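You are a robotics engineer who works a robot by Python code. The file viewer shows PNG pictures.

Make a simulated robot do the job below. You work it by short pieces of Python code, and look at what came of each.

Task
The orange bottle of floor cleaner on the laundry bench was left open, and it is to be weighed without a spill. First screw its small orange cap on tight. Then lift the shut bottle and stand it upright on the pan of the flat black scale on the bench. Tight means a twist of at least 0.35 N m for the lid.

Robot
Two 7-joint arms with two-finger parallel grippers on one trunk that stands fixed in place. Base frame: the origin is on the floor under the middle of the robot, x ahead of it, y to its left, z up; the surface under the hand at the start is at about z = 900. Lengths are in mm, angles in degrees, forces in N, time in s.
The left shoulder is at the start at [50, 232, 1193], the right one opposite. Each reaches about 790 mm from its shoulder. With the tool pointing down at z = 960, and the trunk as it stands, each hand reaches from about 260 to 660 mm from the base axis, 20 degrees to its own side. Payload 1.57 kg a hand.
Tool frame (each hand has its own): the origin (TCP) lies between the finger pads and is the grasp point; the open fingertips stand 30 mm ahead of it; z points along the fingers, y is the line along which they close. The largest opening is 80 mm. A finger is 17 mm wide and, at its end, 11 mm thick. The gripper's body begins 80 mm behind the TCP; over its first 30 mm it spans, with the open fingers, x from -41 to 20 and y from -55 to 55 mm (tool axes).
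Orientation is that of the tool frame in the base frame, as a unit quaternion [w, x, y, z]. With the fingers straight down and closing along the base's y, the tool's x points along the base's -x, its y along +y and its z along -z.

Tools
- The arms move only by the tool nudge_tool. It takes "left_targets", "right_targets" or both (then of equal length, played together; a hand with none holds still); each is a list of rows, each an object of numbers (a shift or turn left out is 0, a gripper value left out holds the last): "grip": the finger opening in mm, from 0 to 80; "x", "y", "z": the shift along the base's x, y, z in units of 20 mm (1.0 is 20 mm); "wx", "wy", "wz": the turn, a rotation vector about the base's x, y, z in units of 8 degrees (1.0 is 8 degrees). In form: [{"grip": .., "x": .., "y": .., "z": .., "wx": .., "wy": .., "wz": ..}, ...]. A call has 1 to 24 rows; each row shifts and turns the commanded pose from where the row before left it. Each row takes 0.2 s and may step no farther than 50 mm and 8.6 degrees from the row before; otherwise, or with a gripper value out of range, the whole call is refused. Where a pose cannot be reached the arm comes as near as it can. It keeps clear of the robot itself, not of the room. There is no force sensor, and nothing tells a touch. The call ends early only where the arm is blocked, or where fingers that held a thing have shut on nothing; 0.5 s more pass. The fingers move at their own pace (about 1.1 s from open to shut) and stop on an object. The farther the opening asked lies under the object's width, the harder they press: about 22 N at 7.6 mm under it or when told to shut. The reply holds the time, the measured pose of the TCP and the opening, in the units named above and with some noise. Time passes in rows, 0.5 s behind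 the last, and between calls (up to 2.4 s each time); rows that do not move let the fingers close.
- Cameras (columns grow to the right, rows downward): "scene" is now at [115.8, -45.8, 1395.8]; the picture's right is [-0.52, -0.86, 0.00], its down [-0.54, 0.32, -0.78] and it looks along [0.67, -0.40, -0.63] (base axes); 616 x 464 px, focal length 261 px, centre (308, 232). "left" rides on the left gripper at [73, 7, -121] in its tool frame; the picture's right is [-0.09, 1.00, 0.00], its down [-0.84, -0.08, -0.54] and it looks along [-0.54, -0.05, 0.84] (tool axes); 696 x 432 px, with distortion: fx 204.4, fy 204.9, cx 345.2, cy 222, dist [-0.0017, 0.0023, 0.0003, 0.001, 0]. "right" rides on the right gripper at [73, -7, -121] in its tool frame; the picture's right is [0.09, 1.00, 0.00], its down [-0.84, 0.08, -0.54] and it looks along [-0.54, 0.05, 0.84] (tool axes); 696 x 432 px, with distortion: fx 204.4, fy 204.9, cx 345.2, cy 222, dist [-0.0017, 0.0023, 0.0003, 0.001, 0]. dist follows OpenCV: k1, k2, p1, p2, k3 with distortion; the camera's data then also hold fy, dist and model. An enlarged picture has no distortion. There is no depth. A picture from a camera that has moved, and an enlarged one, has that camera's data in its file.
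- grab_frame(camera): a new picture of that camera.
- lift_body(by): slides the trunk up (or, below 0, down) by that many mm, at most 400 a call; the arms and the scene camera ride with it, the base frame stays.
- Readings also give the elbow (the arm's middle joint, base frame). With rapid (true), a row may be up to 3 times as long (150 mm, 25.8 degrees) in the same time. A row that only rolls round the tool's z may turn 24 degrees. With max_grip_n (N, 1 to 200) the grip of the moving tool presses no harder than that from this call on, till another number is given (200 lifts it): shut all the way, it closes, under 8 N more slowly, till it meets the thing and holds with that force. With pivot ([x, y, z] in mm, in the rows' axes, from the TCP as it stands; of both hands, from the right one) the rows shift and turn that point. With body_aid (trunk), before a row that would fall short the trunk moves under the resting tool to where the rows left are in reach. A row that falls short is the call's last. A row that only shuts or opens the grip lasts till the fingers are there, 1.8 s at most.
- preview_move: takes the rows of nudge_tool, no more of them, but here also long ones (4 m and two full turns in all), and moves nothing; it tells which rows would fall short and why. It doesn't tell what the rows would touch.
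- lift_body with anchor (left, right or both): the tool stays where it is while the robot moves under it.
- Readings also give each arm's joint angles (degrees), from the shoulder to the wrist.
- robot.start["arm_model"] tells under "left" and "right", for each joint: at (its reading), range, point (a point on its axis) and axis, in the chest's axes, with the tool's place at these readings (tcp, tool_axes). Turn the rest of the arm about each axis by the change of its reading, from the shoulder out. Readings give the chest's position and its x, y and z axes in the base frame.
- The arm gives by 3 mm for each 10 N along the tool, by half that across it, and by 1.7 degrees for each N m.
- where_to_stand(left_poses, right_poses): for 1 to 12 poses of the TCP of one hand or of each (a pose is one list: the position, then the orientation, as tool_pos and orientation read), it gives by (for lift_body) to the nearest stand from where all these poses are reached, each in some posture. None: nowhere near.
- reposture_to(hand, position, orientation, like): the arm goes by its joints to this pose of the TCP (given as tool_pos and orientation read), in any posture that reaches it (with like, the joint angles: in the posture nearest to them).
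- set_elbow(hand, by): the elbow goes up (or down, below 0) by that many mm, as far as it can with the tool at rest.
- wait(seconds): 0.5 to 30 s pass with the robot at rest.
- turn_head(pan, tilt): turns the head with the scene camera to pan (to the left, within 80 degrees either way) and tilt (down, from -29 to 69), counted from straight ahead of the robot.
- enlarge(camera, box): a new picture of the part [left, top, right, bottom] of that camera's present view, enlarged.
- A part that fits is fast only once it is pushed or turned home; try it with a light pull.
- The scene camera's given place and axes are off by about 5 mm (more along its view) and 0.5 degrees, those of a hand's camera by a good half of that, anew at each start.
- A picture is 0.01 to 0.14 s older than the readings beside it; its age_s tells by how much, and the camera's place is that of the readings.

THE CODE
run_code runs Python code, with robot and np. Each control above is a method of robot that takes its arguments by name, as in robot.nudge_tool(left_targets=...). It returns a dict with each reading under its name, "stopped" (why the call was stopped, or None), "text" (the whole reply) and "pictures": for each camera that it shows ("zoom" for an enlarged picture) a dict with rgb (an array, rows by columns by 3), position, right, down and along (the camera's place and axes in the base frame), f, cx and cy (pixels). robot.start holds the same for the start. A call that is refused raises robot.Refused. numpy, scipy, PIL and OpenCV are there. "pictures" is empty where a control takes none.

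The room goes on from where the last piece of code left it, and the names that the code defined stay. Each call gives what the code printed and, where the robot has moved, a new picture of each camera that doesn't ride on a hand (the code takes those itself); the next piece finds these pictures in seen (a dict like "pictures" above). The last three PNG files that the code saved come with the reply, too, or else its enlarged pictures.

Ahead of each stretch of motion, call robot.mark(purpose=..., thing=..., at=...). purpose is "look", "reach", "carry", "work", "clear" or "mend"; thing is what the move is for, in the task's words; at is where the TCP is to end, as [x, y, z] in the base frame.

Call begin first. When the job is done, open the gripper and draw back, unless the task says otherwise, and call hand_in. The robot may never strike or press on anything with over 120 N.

Request:
begin()

```text
The code runs in /workdir/runs/start0.
clock: 0.0
left_tool_pos: [347.5, -12.8, 1359.1]
left_orientation: [0.0, 0.0, 1.0, 0.0]
left_grip_width: 80.1
left_joint angles: [145.2, -1.6, -97.4, 52.3, -38.4, 115.2, -117.6]
left_elbow: [221.9, 205.2, 1432.4]
right_tool_pos: [302.4, -325.2, 1344.5]
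right_orientation: [-0.001, 0.0, 1.0, 0.0]
right_grip_width: 80.1
right_joint angles: [-0.8, 137.9, 35.4, 86.2, -37.7, 115.2, -154.9]
right_elbow: [67.7, -422.3, 1418.4]
trunk travel left (down, up): [-361.0, 81.0]
chest position: [-0.1, -0.1, 1191.7]
chest axes: [[1.0, 0.0, 0.0], [0.0, 1.0, 0.0], [0.0, 0.0, 1.0]]
head pan, tilt: [-31.1, 38.8]
at 0 s; pictures: scene
```

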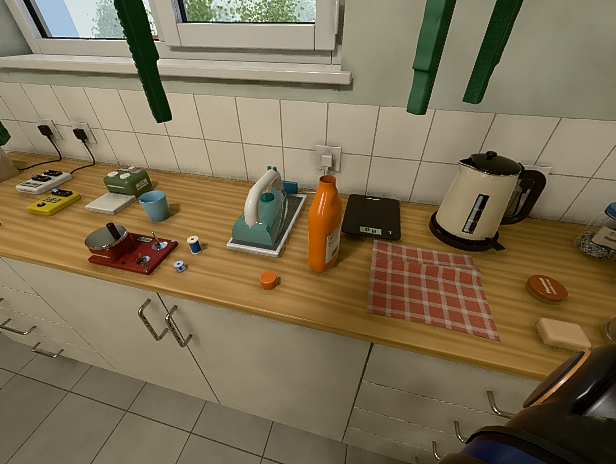

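```python
import json
from PIL import Image
s=robot.start
print(s.keys())
print(s['arm_model'])
p=s['pictures']['scene']
print({k:v for k,v in p.items() if k!='rgb'})
z1=robot.enlarge(camera='scene',box=[235,155,415,300])
z2=robot.enlarge(camera='scene',box=[240,255,300,305])
z3=robot.enlarge(camera='scene',box=[295,165,365,220])
for z in (z1,z2,z3): print({k:(v if k!='rgb' else v.shape) for k,v in z['pictures']['zoom'].items()})
```

```text
dict_keys(['stopped', 'text', 'clock', 'left_tool_pos', 'left_orientation', 'left_grip_width', 'left_joint angles', 'left_elbow', 'right_tool_pos', 'right_orientation', 'right_grip_width', 'right_joint angles', 'right_elbow', 'trunk travel left (down, up)', 'chest position', 'chest axes', 'head pan, tilt', 'pictures', 'arm_model'])
{'left': {'at': [145.23, -1.56, -97.43, 52.26, -38.42, 115.16, -117.61], 'range': [[-66.0, 170.0], [-23.0, 147.0], [-147.0, 147.0], [2.0, 144.0], [-164.0, 164.0], [-115.0, 115.0], [-172.0, 172.0]], 'point': [[50.0, 167.7, 0.0], [50.0, 232.1, 0.0], [100.4, 229.7, 72.5], [219.7, 204.3, 239.9], [266.0, 142.9, 293.0], [347.5, -12.2, 375.7], [347.5, -12.3, 320.7]], 'axis': [[0.0, -1.0, 0.0], [-0.8214, 0.0, 0.5703], [-0.5701, 0.0272, -0.8211], [0.8165, 0.1293, -0.5626], [-0.4208, 0.8005, -0.4267], [0.8853, 0.4649, -0.0008], [-0.0001, 0.0019, 1.0]], 'slides': [False, False, False, False, False, False, False], 'tcp': [347.6, -12.6, 165.7], 'tool_axes': [[-1.0, -0.0017, -0.0001], [-0.0017, 1.0, -0.0019], [0.0001, -0.0019, -1.0]]}, 'right': {'at': [-0.8, 137.93, 35.39, 86.17, -37.75, 115.16, -154.91], 'range': [[-66.0, 170.0], [-23.0, 147.0], [-147.0, 147.0], [2.0, 144.0], [-164.0, 164.0], [-115.0, 115.0], [-172.0, 172.0]], 'point': [[50.0, -167.7, 0.0], [50.0, -232.1, 0.0], [50.9, -291.3, 65.6], [69.5, -420.8, 226.1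], [143.3, -399.7, 279.2], [302.1, -325.3, 361.6], [302.1, -325.3, 306.6]], 'axis': [[0.0, -1.0, 0.0], [-0.9999, 0.0, 0.014], [0.0104, -0.67, 0.7422], [-0.5714, 0.6052, 0.5543], [0.8195, 0.3841, 0.4253], [-0.4246, 0.9054, 0.0003], [0.0, 0.0004, -1.0]], 'slides': [False, False, False, False, False, False, False], 'tcp': [302.1, -325.2, 151.6], 'tool_axes': [[-1.0, -0.0006, 0.0], [-0.0006, 1.0, 0.0004], [0.0, 0.0004, -1.0]]}}
{'position': array([ 115.8,  -45.8, 1395.8]), 'right': array([-0.5168, -0.8561,  0.    ]), 'down': array([-0.5367,  0.324 , -0.7791]), 'along': array([ 0.667 , -0.4026, -0.6269]), 'f': 261.1, 'cx': 308.0, 'cy': 232.0, 'age_s': 0.017}
{'position': array([ 115.8,  -45.8, 1395.8]), 'right': array([-0.5168, -0.8561,  0.    ]), 'down': array([-0.5367,  0.324 , -0.7791]), 'along': array([ 0.667 , -0.4026, -0.6269]), 'f': 835.7, 'cx': 253.6, 'cy': 246.4, 'age_s': 0.017, 'rgb': (464, 616, 3)}
{'position': array([ 115.8,  -45.8, 1395.8]), 'right': array([-0.5168, -0.8561,  0.    ]), 'down': array([-0.5367,  0.324 , -0.7791]), 'along': array([ 0.667 , -0.4026, -0.6269]), 'f': 2423.5, 'cx': 660.6, 'cy': -213.4, 'age_s': 0.017, 'rgb': (464, 616, 3)}
{'position': array([ 115.8,  -45.8, 1395.8]), 'right': array([-0.5168, -0.8561,  0.    ]), 'down': array([-0.5367,  0.324 , -0.7791]), 'along': array([ 0.667 , -0.4026, -0.6269]), 'f': 2203.1, 'cx': 122.4, 'cy': 565.2, 'age_s': 0.017, 'rgb': (464, 616, 3)}
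at 0 s; pictures: 002_zoom.png, 003_zoom.png, 004_zoom.png
```

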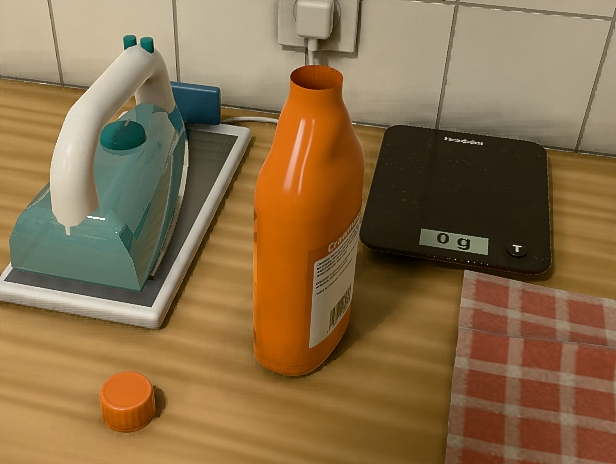

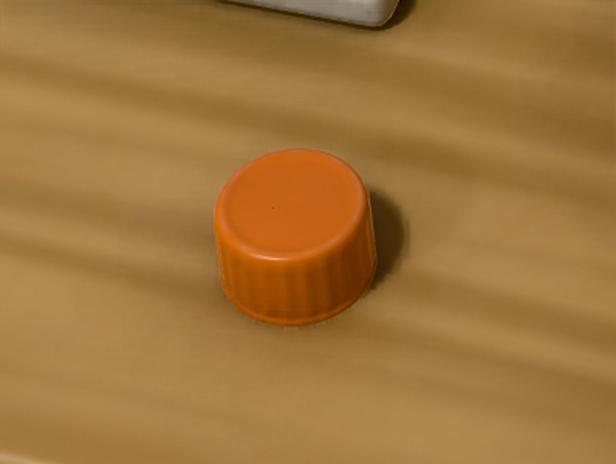

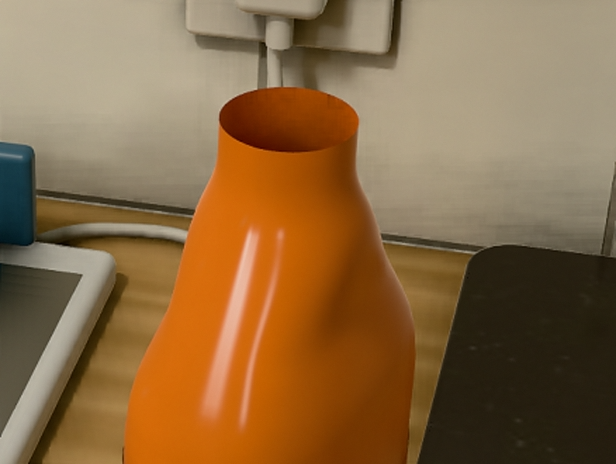

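```python
import cv2
from scipy.spatial.transform import Rotation as Rot
def save(p,name,scale=1):
    im=Image.fromarray(p['rgb'])
    if scale!=1: im=im.resize((int(im.width*scale),int(im.height*scale)),Image.LANCZOS)
    im.save(name)
def info(p): return {k:(v if k!='rgb' else v.shape) for k,v in p.items()}
L0=robot.grab_frame(camera='left')['pictures']['left']
R0=robot.grab_frame(camera='right')['pictures']['right']
print(info(L0),info(R0))
save(L0,'L0.png',2);save(R0,'R0.png',2);save(p,'S0.png',2)
S0=p
```

```text
{'position': array([ 273.6,   -6.8, 1479.3]), 'right': array([0.0897, 0.996 , 0.    ]), 'down': array([ 0.8367, -0.0753,  0.5424]), 'along': array([ 0.5402, -0.0486, -0.84  ]), 'f': 204.4, 'cx': 345.2, 'cy': 222.0, 'fy': 204.9, 'dist': array([-0.0017,  0.0023,  0.0003,  0.001 ,  0.    ]), 'model': 'radial', 'age_s': 0.03, 'rgb': (432, 696, 3)} {'position': array([ 228.8, -333.1, 1467.7]), 'right': array([-9.250e-02,  9.957e-01,  3.000e-04]), 'down': array([0.8373, 0.0777, 0.5412]), 'along': array([ 0.5389,  0.0503, -0.8409]), 'f': 204.4, 'cx': 345.2, 'cy': 222.0, 'fy': 204.9, 'dist': array([-0.0017,  0.0023,  0.0003,  0.001 ,  0.    ]), 'model': 'radial', 'age_s': 0.045, 'rgb': (432, 696, 3)}
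at 0 s; pictures: L0.png, R0.png, S0.png
```

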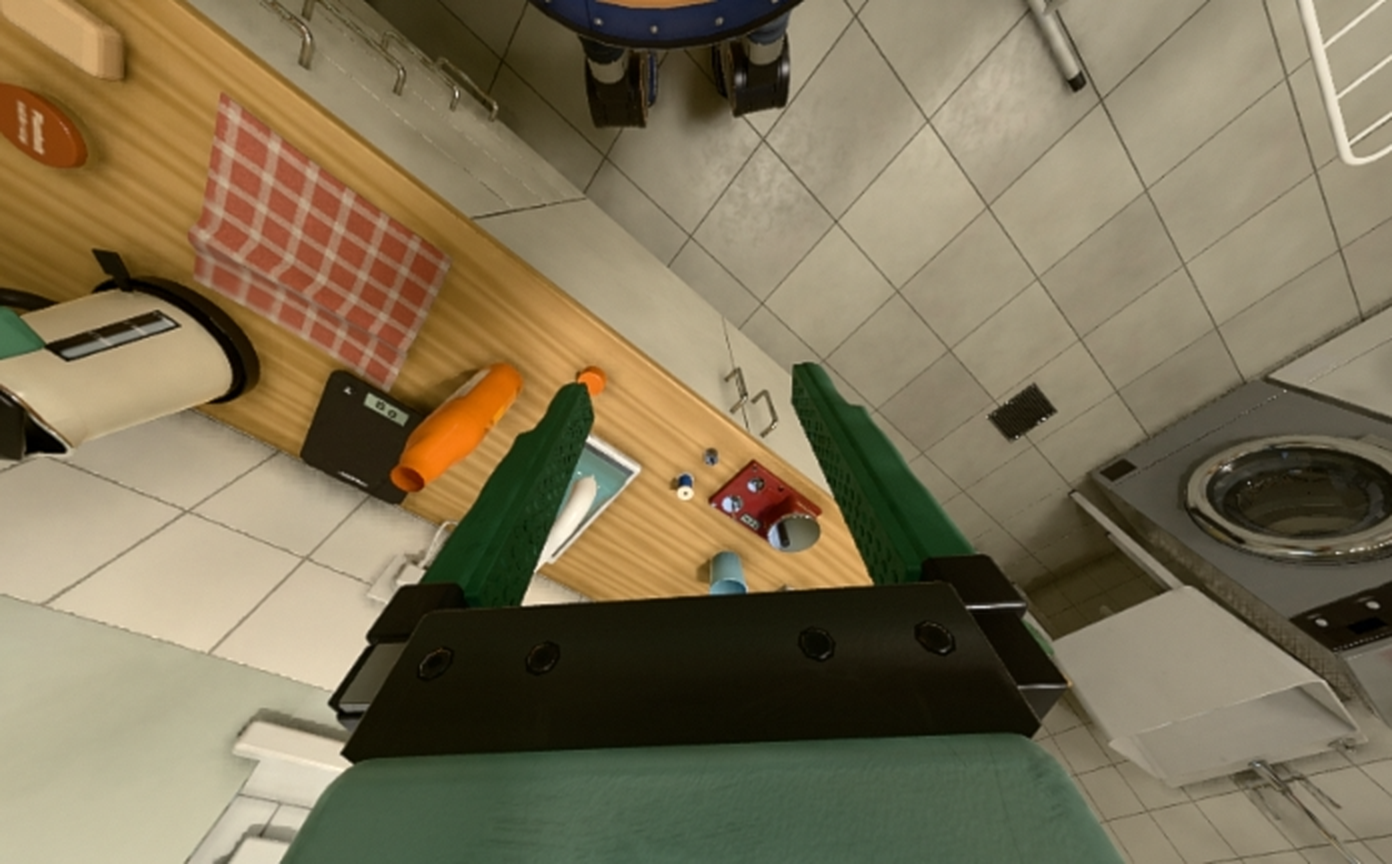

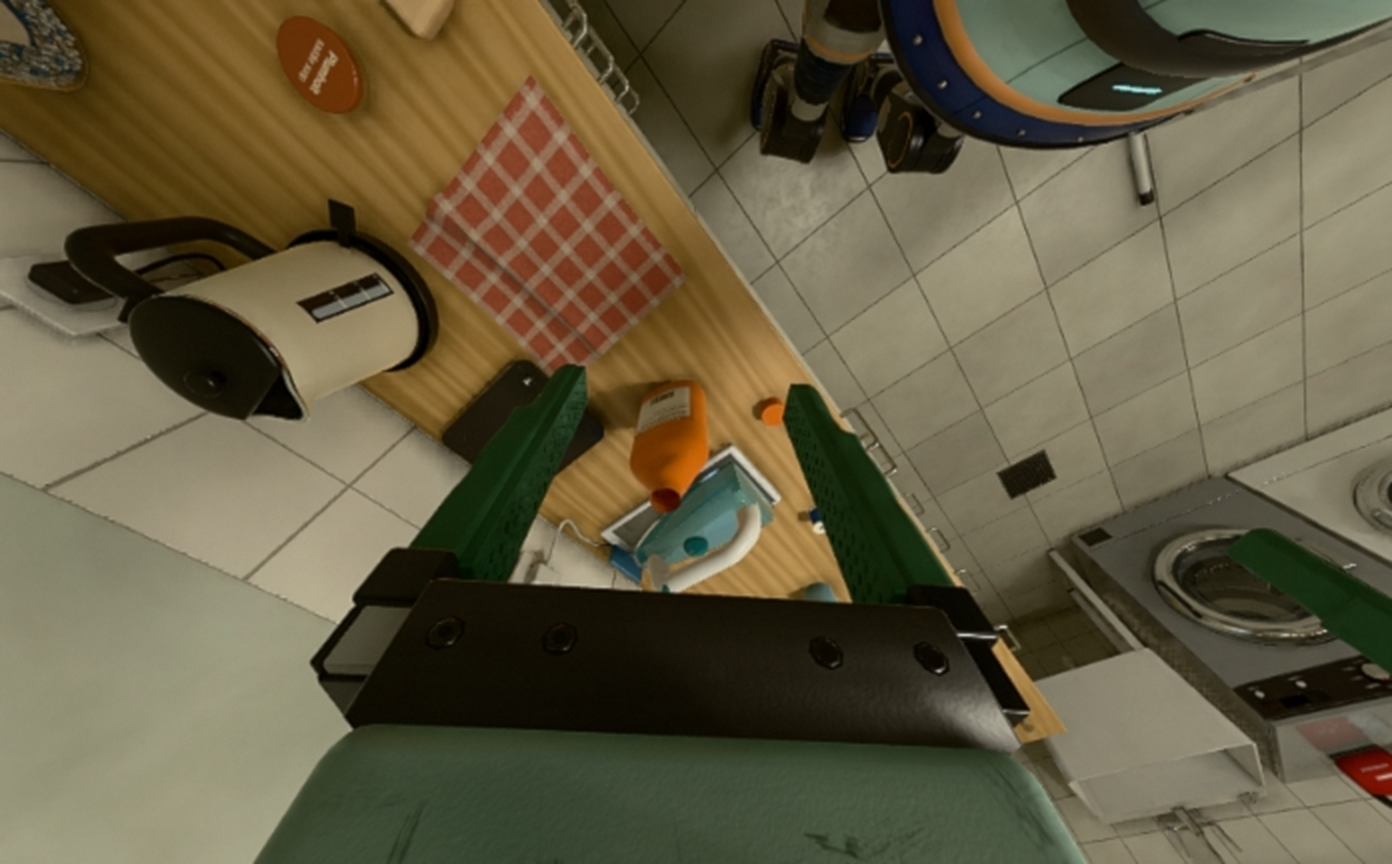

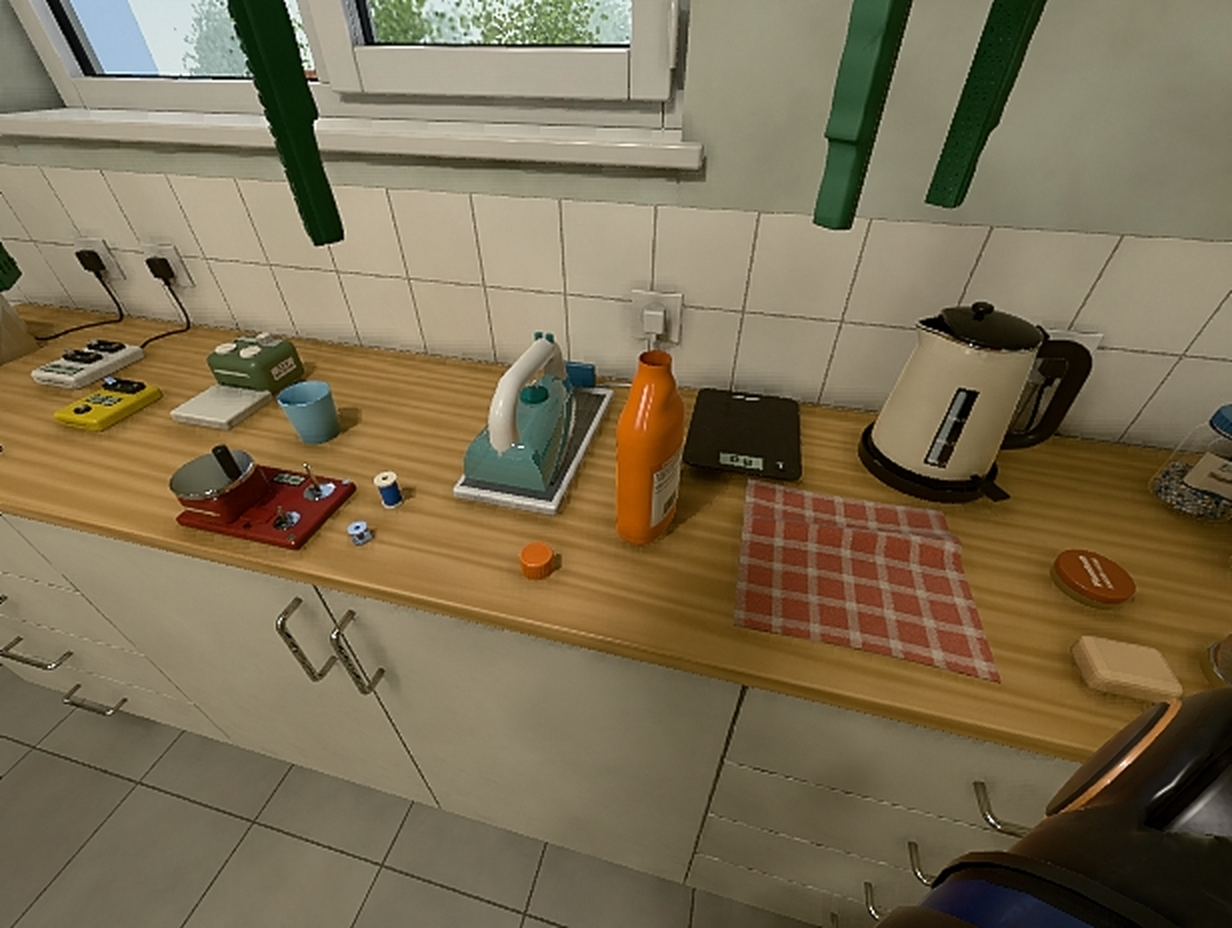

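```python
def Z(cam,box): 
    return robot.enlarge(camera=cam,box=[float(b) for b in box])['pictures']['zoom']
zl=Z('left',[185,168,315,258]); zr=Z('right',[300,178,410,268]); zs=Z('scene',[295,215,365,280])
Z1=z1['pictures']['zoom'];Z2=z2['pictures']['zoom'];Z3=z3['pictures']['zoom']
print(info(zl),info(zr),info(zs))
```

```text
{'position': array([ 273.6,   -6.8, 1479.3]), 'right': array([0.0897, 0.996 , 0.    ]), 'down': array([ 0.8367, -0.0753,  0.5424]), 'along': array([ 0.5402, -0.0486, -0.84  ]), 'f': 986.5, 'cx': 808.3, 'cy': 260.5, 'age_s': 0.03, 'rgb': (434, 696, 3)} {'position': array([ 228.8, -333.1, 1467.7]), 'right': array([-9.250e-02,  9.957e-01,  3.000e-04]), 'down': array([0.8373, 0.0777, 0.5412]), 'along': array([ 0.5389,  0.0503, -0.8409]), 'f': 987.3, 'cx': 300.8, 'cy': 212.3, 'age_s': 0.045, 'rgb': (434, 696, 3)} {'position': array([ 115.8,  -45.8, 1395.8]), 'right': array([-0.5168, -0.8561,  0.    ]), 'down': array([-0.5367,  0.324 , -0.7791]), 'along': array([ 0.667 , -0.4026, -0.6269]), 'f': 1864.2, 'cx': 151.0, 'cy': 121.4, 'age_s': 0.017, 'rgb': (464, 616, 3)}
at 0 s; pictures: 007_zoom.png, 008_zoom.png, 009_zoom.png
```

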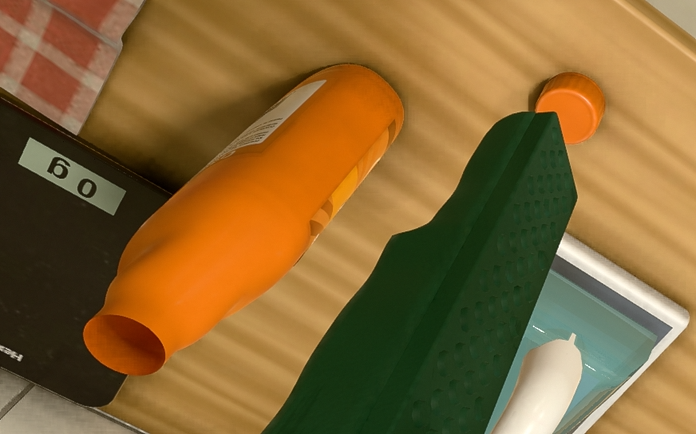

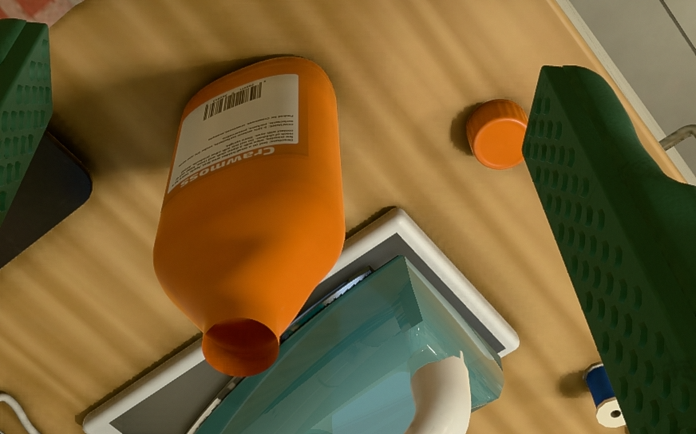

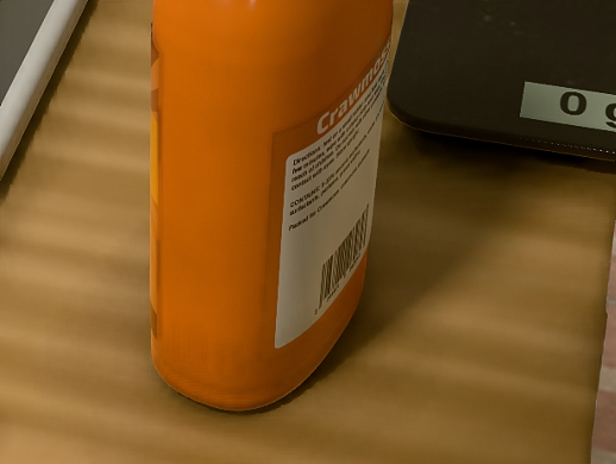

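```python
def ray(p,u,v):
    x=(u-p['cx'])/p['f']; y=(v-p['cy'])/p.get('fy',p['f'])
    if 'dist' in p:
        K=np.array([[p['f'],0,p['cx']],[0,p['fy'],p['cy']],[0,0,1]])
        x,y=cv2.undistortPoints(np.array([[[u,v]]],float),K,np.array(p['dist']))[0,0]
    d=p['right']*x+p['down']*y+p['along']
    return np.array(p['position'],float),d/np.linalg.norm(d)
def onz(p,u,v,z):
    o,d=ray(p,u,v); return o+d*(z-o[2])/d[2]
def tri(*obs):
    A=np.zeros((3,3));b=np.zeros(3);rs=[]
    for p,u,v in obs:
        o,d=ray(p,u,v);M=np.eye(3)-np.outer(d,d);A+=M;b+=M@o;rs.append((M,o))
    X=np.linalg.solve(A,b)
    return X.round(1),[round(float(np.linalg.norm(M@(X-o))),1) for M,o in rs]
def proj(p,X):
    X=np.atleast_2d(X)-p['position']
    x=X@p['right']/(X@p['along']); y=X@p['down']/(X@p['along'])
    if 'dist' in p:
        k1,k2,p1,p2,k3=p['dist'];r2=x*x+y*y;k=1+k1*r2+k2*r2*r2
        x,y=x*k+2*p1*x*y+p2*(r2+2*x*x),y*k+p1*(r2+2*y*y)+2*p2*x*y
    return np.c_[x*p['f']+p['cx'],y*p.get('fy',p['f'])+p['cy']]
np.set_printoptions(precision=2,suppress=True)
print('mouth',tri((Z3,289,120),(zl,124,344),(zr,240,347)))
print('mouth',tri((zl,124,344),(zr,240,347)))
print('cap top',tri((Z2,292,203),(zl,568,115),(zr,501,143)))
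print('cap top',tri((zl,568,115),(zr,501,143)))
print('ironpad corner',tri((Z1,160,324),(zr,398,209)))
print('scale display',tri((Z1,420,228),(zl,114,215)),tri((Z1,488,255),(zl,29,137)))
for nm,uv in dict(sc_fl=(360,245),sc_fr=(552,277),sc_br=(548,143),sc_bl=(388,124)).items(): print(nm,onz(Z1,*uv,918))
for nm,uv in dict(cloth_fl=(368,312),cloth_fr=(500,341),cloth_bl=(374,240),edge1=(0,253),edge2=(530,378),wall1=(200,175),wall2=(420,206),kettle=(467,232)).items(): print(nm,onz(S0,*uv,900))
print(tri((S0,368,312),(L0,225,130),(R0,342,139)))
print(tri((S0,500,341),(L0,111,46),(R0,265.5,37.5)))
```

```text
mouth (array([ 511.7, -331.9, 1139.1]), [3.9, 4.2, 1.5])
mouth (array([ 514.6, -333.1, 1133. ]), [1.3, 1.3])
cap top (array([ 514.5, -178.5,  925.4]), [4.0, 3.9, 2.3])
cap top (array([ 516.5, -178.4,  916.9]), [1.3, 1.3])
ironpad corner (array([ 574.9, -235.4,  917.7]), [2.0, 2.0])
scale display (array([ 550.1, -480.5,  934.7]), [3.0, 3.0]) (array([ 495.1, -512.2,  928.3]), [3.1, 3.1])
sc_fl [ 575.66 -436.95  918.  ]
sc_fr [ 453.19 -553.48  918.  ]
sc_br [ 612.37 -716.13  918.  ]
sc_bl [ 733.09 -593.43  918.  ]
cloth_fl [ 335.63 -332.22  900.  ]
cloth_fr [ 148.56 -512.82  900.  ]
cloth_bl [ 511.91 -509.83  900.  ]
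edge1 [1002.67  409.57  900.  ]
edge2 [  81.96 -488.77  900.  ]
wall1 [1198.89 -175.19  900.  ]
wall2 [ 565.97 -769.75  900.  ]
kettle [ 394.42 -776.52  900.  ]
(array([ 334.9, -330.9,  899.6]), [1.4, 2.8, 1.6])
(array([ 150. , -507.9,  901.1]), [3.3, 2.5, 2.2])
at 0 s; pictures: none, as the robot has not moved
```

```python
def zoom_at(cam,P,X,half):
    u,v=proj(P,np.array(X,float))[0]
    H,W=P['rgb'].shape[:2]
    hw=half*W/H
    u=np.clip(u,hw,W-hw);v=np.clip(v,half,H-half)
    return Z(cam,[u-hw,v-half,u+hw,v+half])
def strip(ps,name):
    H=max(p['rgb'].shape[0] for p in ps)
    im=np.hstack([np.pad(p['rgb'],((0,H-p['rgb'].shape[0]),(0,0),(0,0))) for p in ps]);Image.fromarray(im).save(name)
def ortho(p,z,x0,x1,y0,y1,res=0.5):
    xs=np.arange(x1,x0,-res);ys=np.arange(y1,y0,-res)
    Xg,Yg=np.meshgrid(xs,ys,indexing='ij')
    uv=proj(p,np.c_[Xg.ravel(),Yg.ravel(),np.full(Xg.size,z)]).astype(np.float32)
    return cv2.remap(p['rgb'],uv[:,0].reshape(Xg.shape),uv[:,1].reshape(Xg.shape),cv2.INTER_LINEAR)
cl=[zoom_at('scene',S0,[320,-510,900],62),zoom_at('left',L0,[320,-510,900],80),zoom_at('right',R0,[320,-510,900],80)]
im=np.hstack([ortho(p,901,120,540,-730,-300,0.7) for p in cl]);Image.fromarray(im).save('cl.png')
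im=np.hstack([ortho(p,900,0,1000,-1000,200,2) for p in (S0,L0,R0)]);Image.fromarray(im).save('top.png')
```

```text
at 0 s; pictures: cl.png, top.png
```

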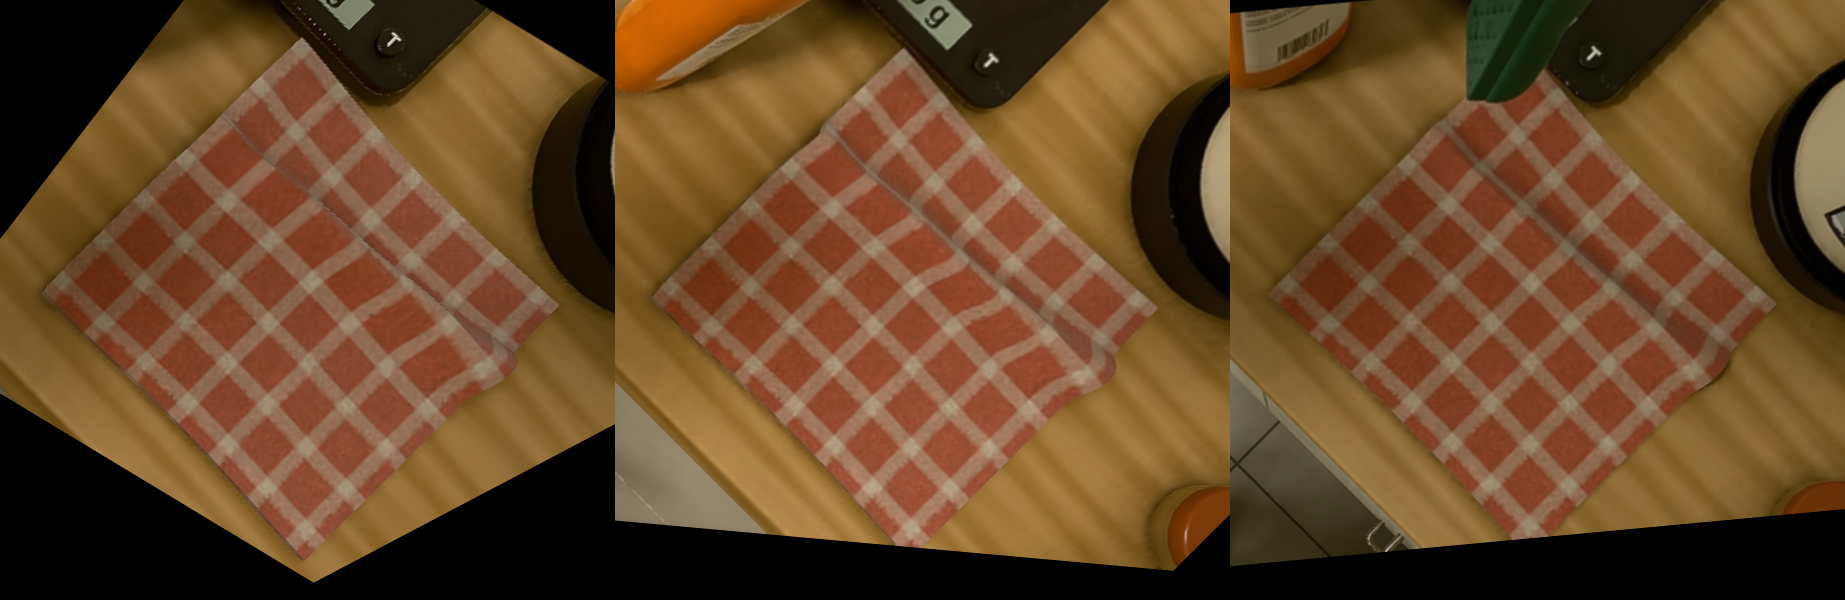

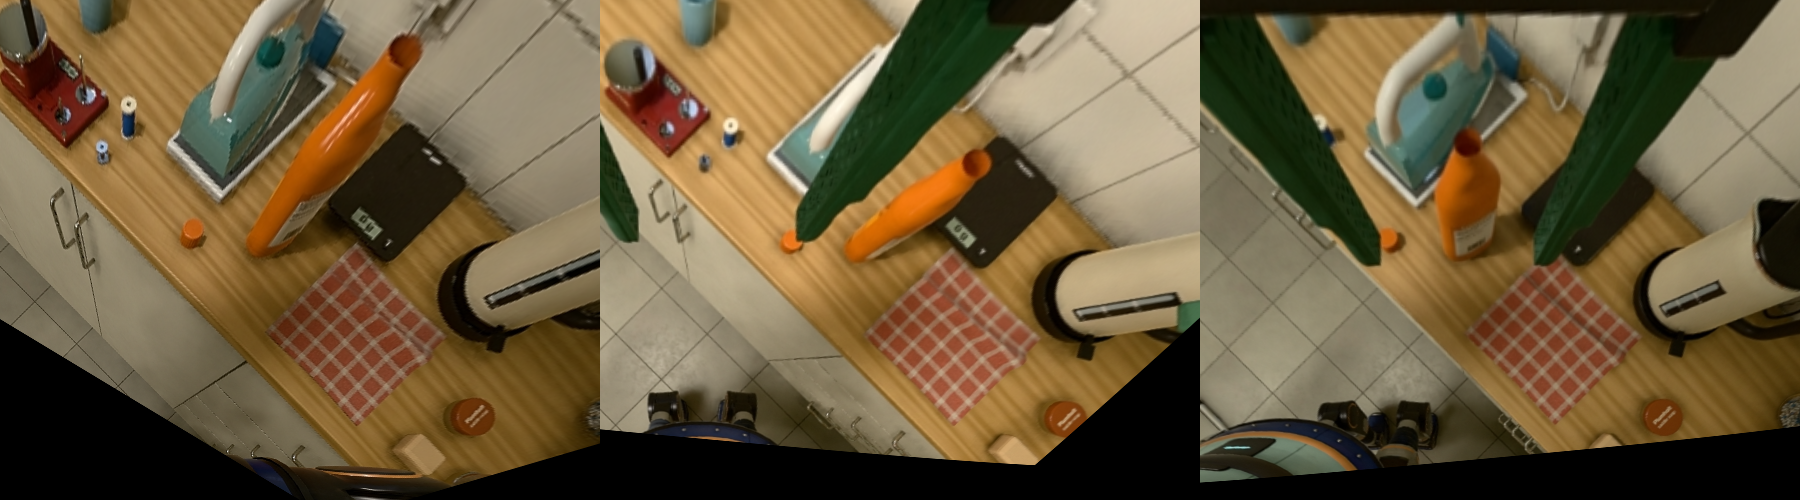

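```python
def gray(im): 
    g=cv2.cvtColor(im,cv2.COLOR_RGB2GRAY).astype(np.float32); return cv2.GaussianBlur(g,(0,0),1.5)
def match_on_plane(ps,X,half=18,srch=14,res=0.4):
    x,y,z=X;out=[]
    T=gray(ortho(ps[0],z,x-half,x+half,y-half,y+half,res))
    out.append((ps[0],*proj(ps[0],np.array(X,float))[0]));sc=[]
    for p in ps[1:]:
        h=half+srch
        I=gray(ortho(p,z,x-h,x+h,y-h,y+h,res))
        r=cv2.matchTemplate(I,T,cv2.TM_CCOEFF_NORMED);_,mx,_,(j,i)=cv2.minMaxLoc(r)
        Xp=np.array([x+srch-i*res,y+srch-j*res,z]);out.append((p,*proj(p,Xp)[0]));sc.append((round(mx,2),(Xp-X)[:2]))
    return out,sc
tracks=[]
for (u,v) in [(100,320),(145,365),(228,445),(268,405),(185,240),(225,280),(185,322),(310,445),(330,170),(455,287)]:
    X=np.array([540-v*0.7,-300-u*0.7,901.])
    o,sc=match_on_plane(cl,X);print(X,sc);tracks.append(o)
a=[zoom_at('scene',S0,[750,-20,920],35),zoom_at('left',L0,[750,-20,920],36),zoom_at('right',R0,[750,-20,920],36)]
b=[zoom_at('scene',S0,[150,-720,910],39),zoom_at('left',L0,[150,-720,910],36),zoom_at('right',R0,[150,-720,910],36)]
c=[zoom_at('scene',S0,[590,-570,920],39),zoom_at('left',L0,[590,-570,920],40),zoom_at('right',R0,[590,-570,920],40)]
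strip(a,'a.png');strip(b,'b.png');strip(c,'c.png')
```

```text
[ 316. -370.  901.] [(0.99, array([-3.2,  4.8])), (0.97, array([-1.2,  3.2]))]
[ 284.5 -401.5  901. ] [(0.98, array([-2.4,  5.2])), (0.96, array([0. , 3.6]))]
[ 228.5 -459.6  901. ] [(0.99, array([-0.8,  6.4])), (0.97, array([1.2, 4. ]))]
[ 256.5 -487.6  901. ] [(1.0, array([-1.2,  6.8])), (1.0, array([1.2, 4.4]))]
[ 372.  -429.5  901. ] [(1.0, array([-4. ,  6.4])), (0.99, array([-1.6,  4.4]))]
[ 344.  -457.5  901. ] [(1.0, array([-3.2,  6.8])), (0.99, array([-0.8,  4.8]))]
[ 314.6 -429.5  901. ] [(0.99, array([-2.8,  6. ])), (0.99, array([-0.4,  4. ]))]
[ 228.5 -517.   901. ] [(1.0, array([-0.4,  7.2])), (1.0, array([2. , 4.4]))]
[ 421. -531.  901.] [(0.99, array([-4.8,  8.8])), (0.99, array([-2. ,  6.4]))]
[ 339.1 -618.5  901. ] [(0.9, array([-2.4, 10. ])), (0.86, array([0.4, 6.8]))]
at 0 s; pictures: none, as the robot has not moved
```

View /workdir/runs/start0/a.png

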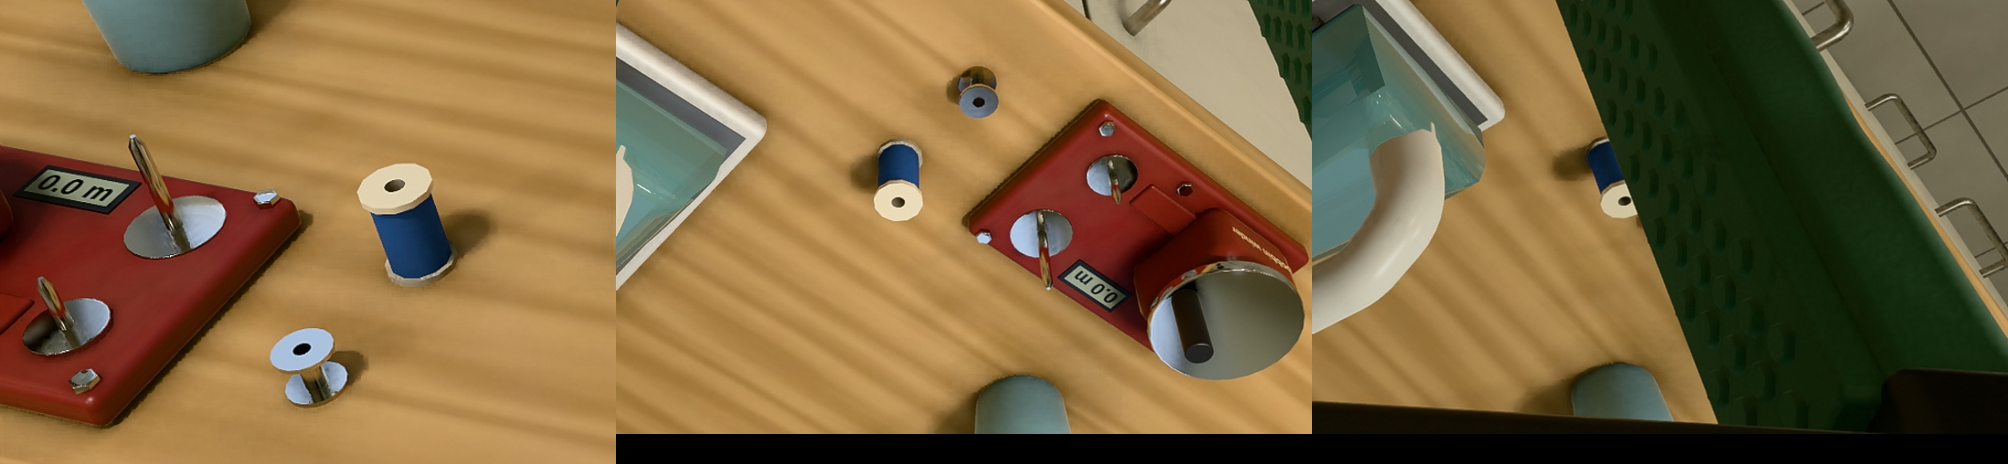

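View /workdir/runs/start0/b.png

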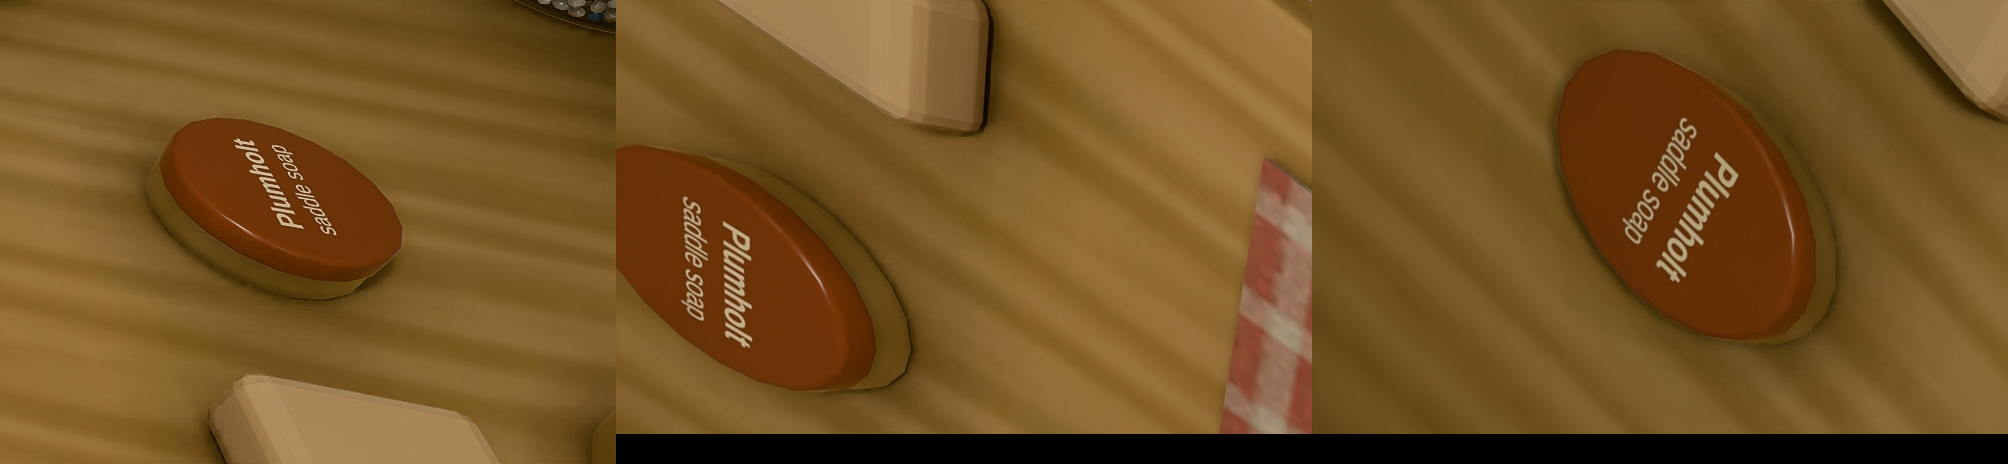

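View /workdir/runs/start0/c.png

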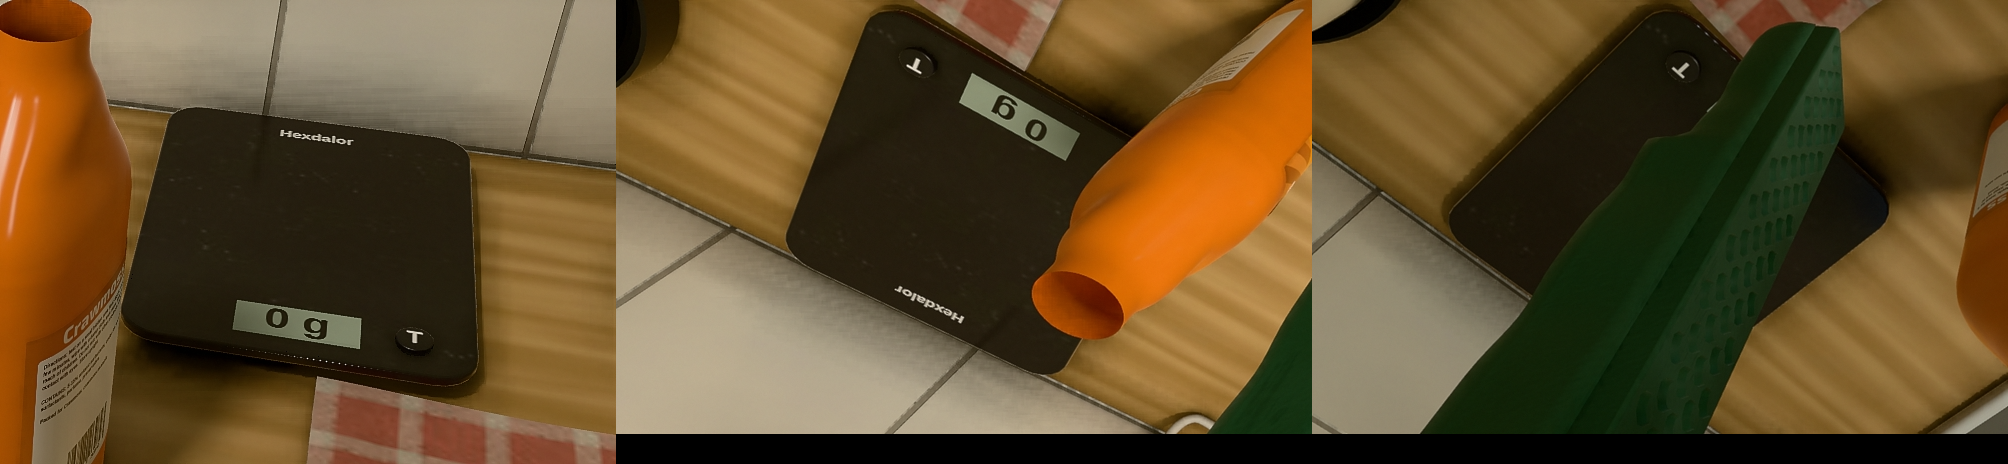

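```python
from scipy.optimize import least_squares
from scipy.ndimage import map_coordinates
for P in [S0,Z1,Z2,Z3,zs,cl[0],a[0],b[0],c[0]]: P['cam']='scene'
for P in [L0,zl,cl[1],a[1],b[1],c[1]]: P['cam']='left'
for P in [R0,zr,cl[2],a[2],b[2],c[2]]: P['cam']='right'
def Z(cam,box):
    P=robot.enlarge(camera=cam,box=[float(b) for b in box])['pictures']['zoom'];P['cam']=cam;return P
def G(cam):
    P=robot.grab_frame(camera=cam)['pictures'][cam];P['cam']=cam;return P
CAL={k:np.zeros(6) for k in ('scene','left','right')}
def cor(p,cal=None):
    e=(cal or CAL)[p['cam']]
    M=np.c_[p['right'],p['down'],p['along']]
    U,_,Vt=np.linalg.svd(M);M=U@Vt
    q=dict(p);q['position']=p['position']+M@e[:3]
    M2=M@Rot.from_rotvec(np.radians(e[3:])).as_matrix()
    q['right'],q['down'],q['along']=M2.T;return q
T=[t for t in tracks[:9]]
ncl=len(T)
def man(ps,*uvs):
    offs=[0,616,1312];return [(p,uv[0]-o,uv[1]) for p,uv,o in zip(ps,uvs,offs) if uv]
names=['spool','bobbin','pin','bolt','T','d1','d2','d3','d4','mouth','captop','tin','logo']
T+=[man(a,(395,186),(898,202),(1624,201)),man(a,(302,349),(979,102),None),man(a,(133,137),(1048,288),None),man(a,(266,197),(984,238),None),
 man(c,(415,332),(914,71),(1681,72)),man(c,(236,300),(1066,160),None),man(c,(361,319),(959,102),None),man(c,(360,349),(972,73),None),man(c,(232,329),(1080,132),None),
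 [(Z3,289,120),(zl,124,344),(zr,240,347)],[(Z2,292,203),(zl,568,115),(zr,501,143)]]
o,sc=match_on_plane(b,onz(b[0],292,186,922),half=22,srch=20);print(sc);T.append(o)
o,sc=match_on_plane(c[:2],onz(c[0],316,137,925),half=12,srch=20);print(sc);T.append(o)
def unpack(x): return {k:x[6*i:6*i+6] for i,k in enumerate(('scene','left','right'))}
sig={'scene':np.array([3,3,5,.35,.35,.35]),'left':np.array([1.7,1.7,2.5,.25,.25,.25]),'right':np.array([1.7,1.7,2.5,.25,.25,.25])}
def resid(x):
    cal=unpack(x);X=x[18:].reshape(-1,3);r=[cal[k]/sig[k] for k in cal]
    for t,Xi in zip(T,X):
        for p,u,v in t: r.append((proj(cor(p,cal),Xi)[0]-[u,v])/p['f']/0.0007)
    r.append((X[:ncl-1,2]-X[:ncl-1,2].mean())/0.5)
    return np.concatenate(r)
x0=np.r_[np.zeros(18),np.concatenate([tri(*t)[0] for t in T])]
sol=least_squares(resid,x0,loss='soft_l1');CAL=unpack(sol.x);print(CAL,np.abs(sol.fun[18:]).mean(),np.abs(sol.fun[18:]).max())
X=sol.x[18:].reshape(-1,3);print(X[:ncl])
for n,Xi in zip(names,X[ncl:]): print(n,Xi)
```

```text
[(0.92, array([ 1.6, 11.6])), (0.98, array([4.4, 8.4]))]
[(0.98, array([-6.4, 12.4]))]
{'scene': array([ 1.19,  4.45,  7.84, -0.1 , -0.12, -0.36]), 'left': array([-0.2 ,  1.85, -0.65, -0.01, -0.02, -0.08]), 'right': array([ 0.61, -0.46, -0.65, -0.04, -0.06,  0.09])} 0.2659919031904226 3.9782912413890004
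[[ 314.35 -366.41  902.3 ]
 [ 283.77 -397.47  902.42]
 [ 229.21 -454.89  902.26]
 [ 256.95 -482.47  902.23]
 [ 369.73 -424.61  902.14]
 [ 342.48 -452.2   902.21]
 [ 313.49 -424.96  902.23]
 [ 229.73 -511.73  902.13]
 [ 418.28 -524.25  901.78]]
spool [720.62 -56.71 940.57]
bobbin [671.49  -6.8  917.96]
pin [774.27  25.07 961.75]
bolt [774.12  -9.68 915.52]
T [ 493.92 -545.99  922.7 ]
d1 [ 560.97 -493.7   917.69]
d2 [ 519.07 -537.68  916.65]
d3 [ 502.39 -521.34  916.18]
d4 [ 543.14 -476.08  918.63]
mouth [ 515.07 -333.34 1134.11]
captop [ 516.04 -179.29  920.83]
tin [ 166.45 -712.34  924.44]
logo [ 655.96 -631.03  918.22]
at 0 s; pictures: none, as the robot has not moved
```

```python
def omask(p,smin=0.87):
    hsv=cv2.cvtColor(cv2.GaussianBlur(p['rgb'],(0,0),0.8),cv2.COLOR_RGB2HSV).astype(float)
    return ((hsv[...,1]/255>smin)&(hsv[...,0]<17)&(hsv[...,2]>50)).astype(np.uint8)
zb=Z('scene',[260,170,400,276])
ims=[]
for P in (zb,zl,zr):
    m=omask(P);im=P['rgb'].copy()
    cs,_=cv2.findContours(m,cv2.RETR_EXTERNAL,cv2.CHAIN_APPROX_NONE)
    cc=max(cs,key=cv2.contourArea);cv2.drawContours(im,[cc],-1,(0,0,255),1);P['cont']=cc[:,0,:]
    ims.append({'rgb':im})
strip(ims,'seg.png')
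```

```text
at 0 s; pictures: none, as the robot has not moved
```

View /workdir/runs/start0/seg.png

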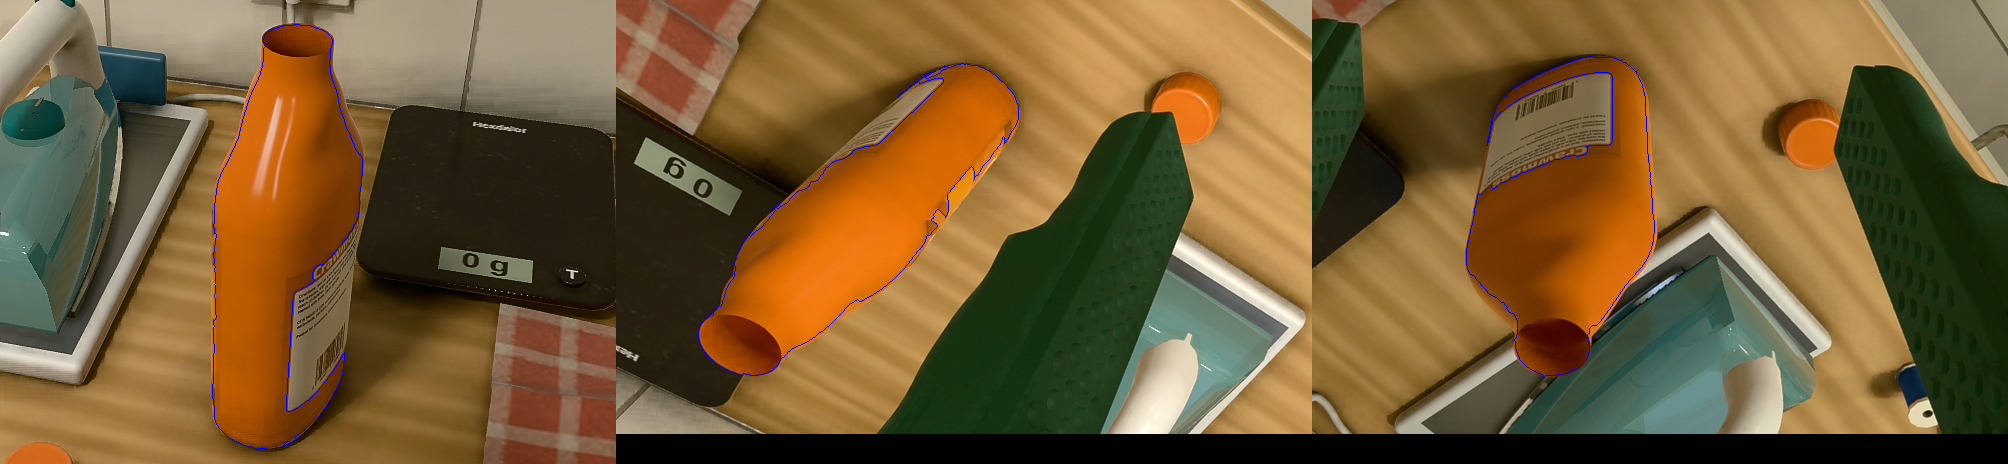

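```python
def hullpts(P,cond):
    c=P['cont'];h=cv2.convexHull(c.astype(np.int32))
    d=np.array([cv2.pointPolygonTest(h,(float(u),float(v)),True) for u,v in c])
    k=(d<1.6)&cond(c[:,0],c[:,1]);return c[k][::3]
sets=[(zb,hullpts(zb,lambda u,v:v>215)),(zl,hullpts(zl,lambda u,v:(u-v)>-10)),(zr,hullpts(zr,lambda u,v:v<210))]
def sdf(X,q):
    cx,cy,yaw,A,B,n=q[:6];t=np.radians(yaw)
    dx=X[...,0]-cx;dy=X[...,1]-cy
    u=dx*np.cos(t)+dy*np.sin(t);v=-dx*np.sin(t)+dy*np.cos(t)
    F=(np.abs(u/A)**n+np.abs(v/B)**n)**(1/n)
    g=np.hypot(np.abs(u/A)**(n-1)/A,np.abs(v/B)**(n-1)/B)*F**(1-n)
    return (F-1)/g
def raysz(P,pts,zs):
    Pc=cor(P);out=[]
    for u,v in pts:
        o,d=ray(Pc,u,v);out.append(o+np.outer((zs-o[2])/d[2],d))
    return np.array(out)
zs_=np.linspace(903,1060,160)
RS=np.concatenate([raysz(P,pts,zs_) for P,pts in sets])
f=least_squares(lambda q:sdf(RS,q).min(1),[515,-333,-58,47,27,2.6],loss='soft_l1',f_scale=0.5)
print(f.x,np.abs(f.fun).mean(),[len(p) for _,p in sets]);BQ=f.x
def section(q,z,N=100):
    t=np.linspace(0,2*np.pi,N);n=q[5]
    u=q[3]*np.sign(np.cos(t))*np.abs(np.cos(t))**(2/n);v=q[4]*np.sign(np.sin(t))*np.abs(np.sin(t))**(2/n)
    a=np.radians(q[2]);return np.c_[q[0]+u*np.cos(a)-v*np.sin(a),q[1]+u*np.sin(a)+v*np.cos(a),np.full(N,z)]
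def circ(c,r,N=80):
    t=np.linspace(0,2*np.pi,N);return np.c_[c[0]+r*np.cos(t),c[1]+r*np.sin(t),np.full(N,c[2])]
def draw(P,curves,col=(0,80,255)):
    im=P['rgb'].copy();Pc=cor(P)
    for C in curves: cv2.polylines(im,[(proj(Pc,C)*16).astype(np.int32)],False,col,1,cv2.LINE_AA,4)
    return {'rgb':im}
cur=[section(BQ,z) for z in (901,1000,1050,1075)]+[circ([515.07,-333.34,1134.1],17.3),circ([516,-179.3,921],19),circ([516,-179.3,900],19.5)]
strip([draw(P,cur) for P in (zb,zl,zr)],'fit.png');strip([draw(P,cur) for P in (Z2,Z3)],'fit2.png')
Image.open('fit.png').save('fit.png');Image.open('fit2.png').save('fit2.png')
```

```text
[ 515.53 -334.34  -61.28   49.14   30.23    2.67] 0.3847080002847716 [105, 87, 117]
at 0 s; pictures: fit2.png
```

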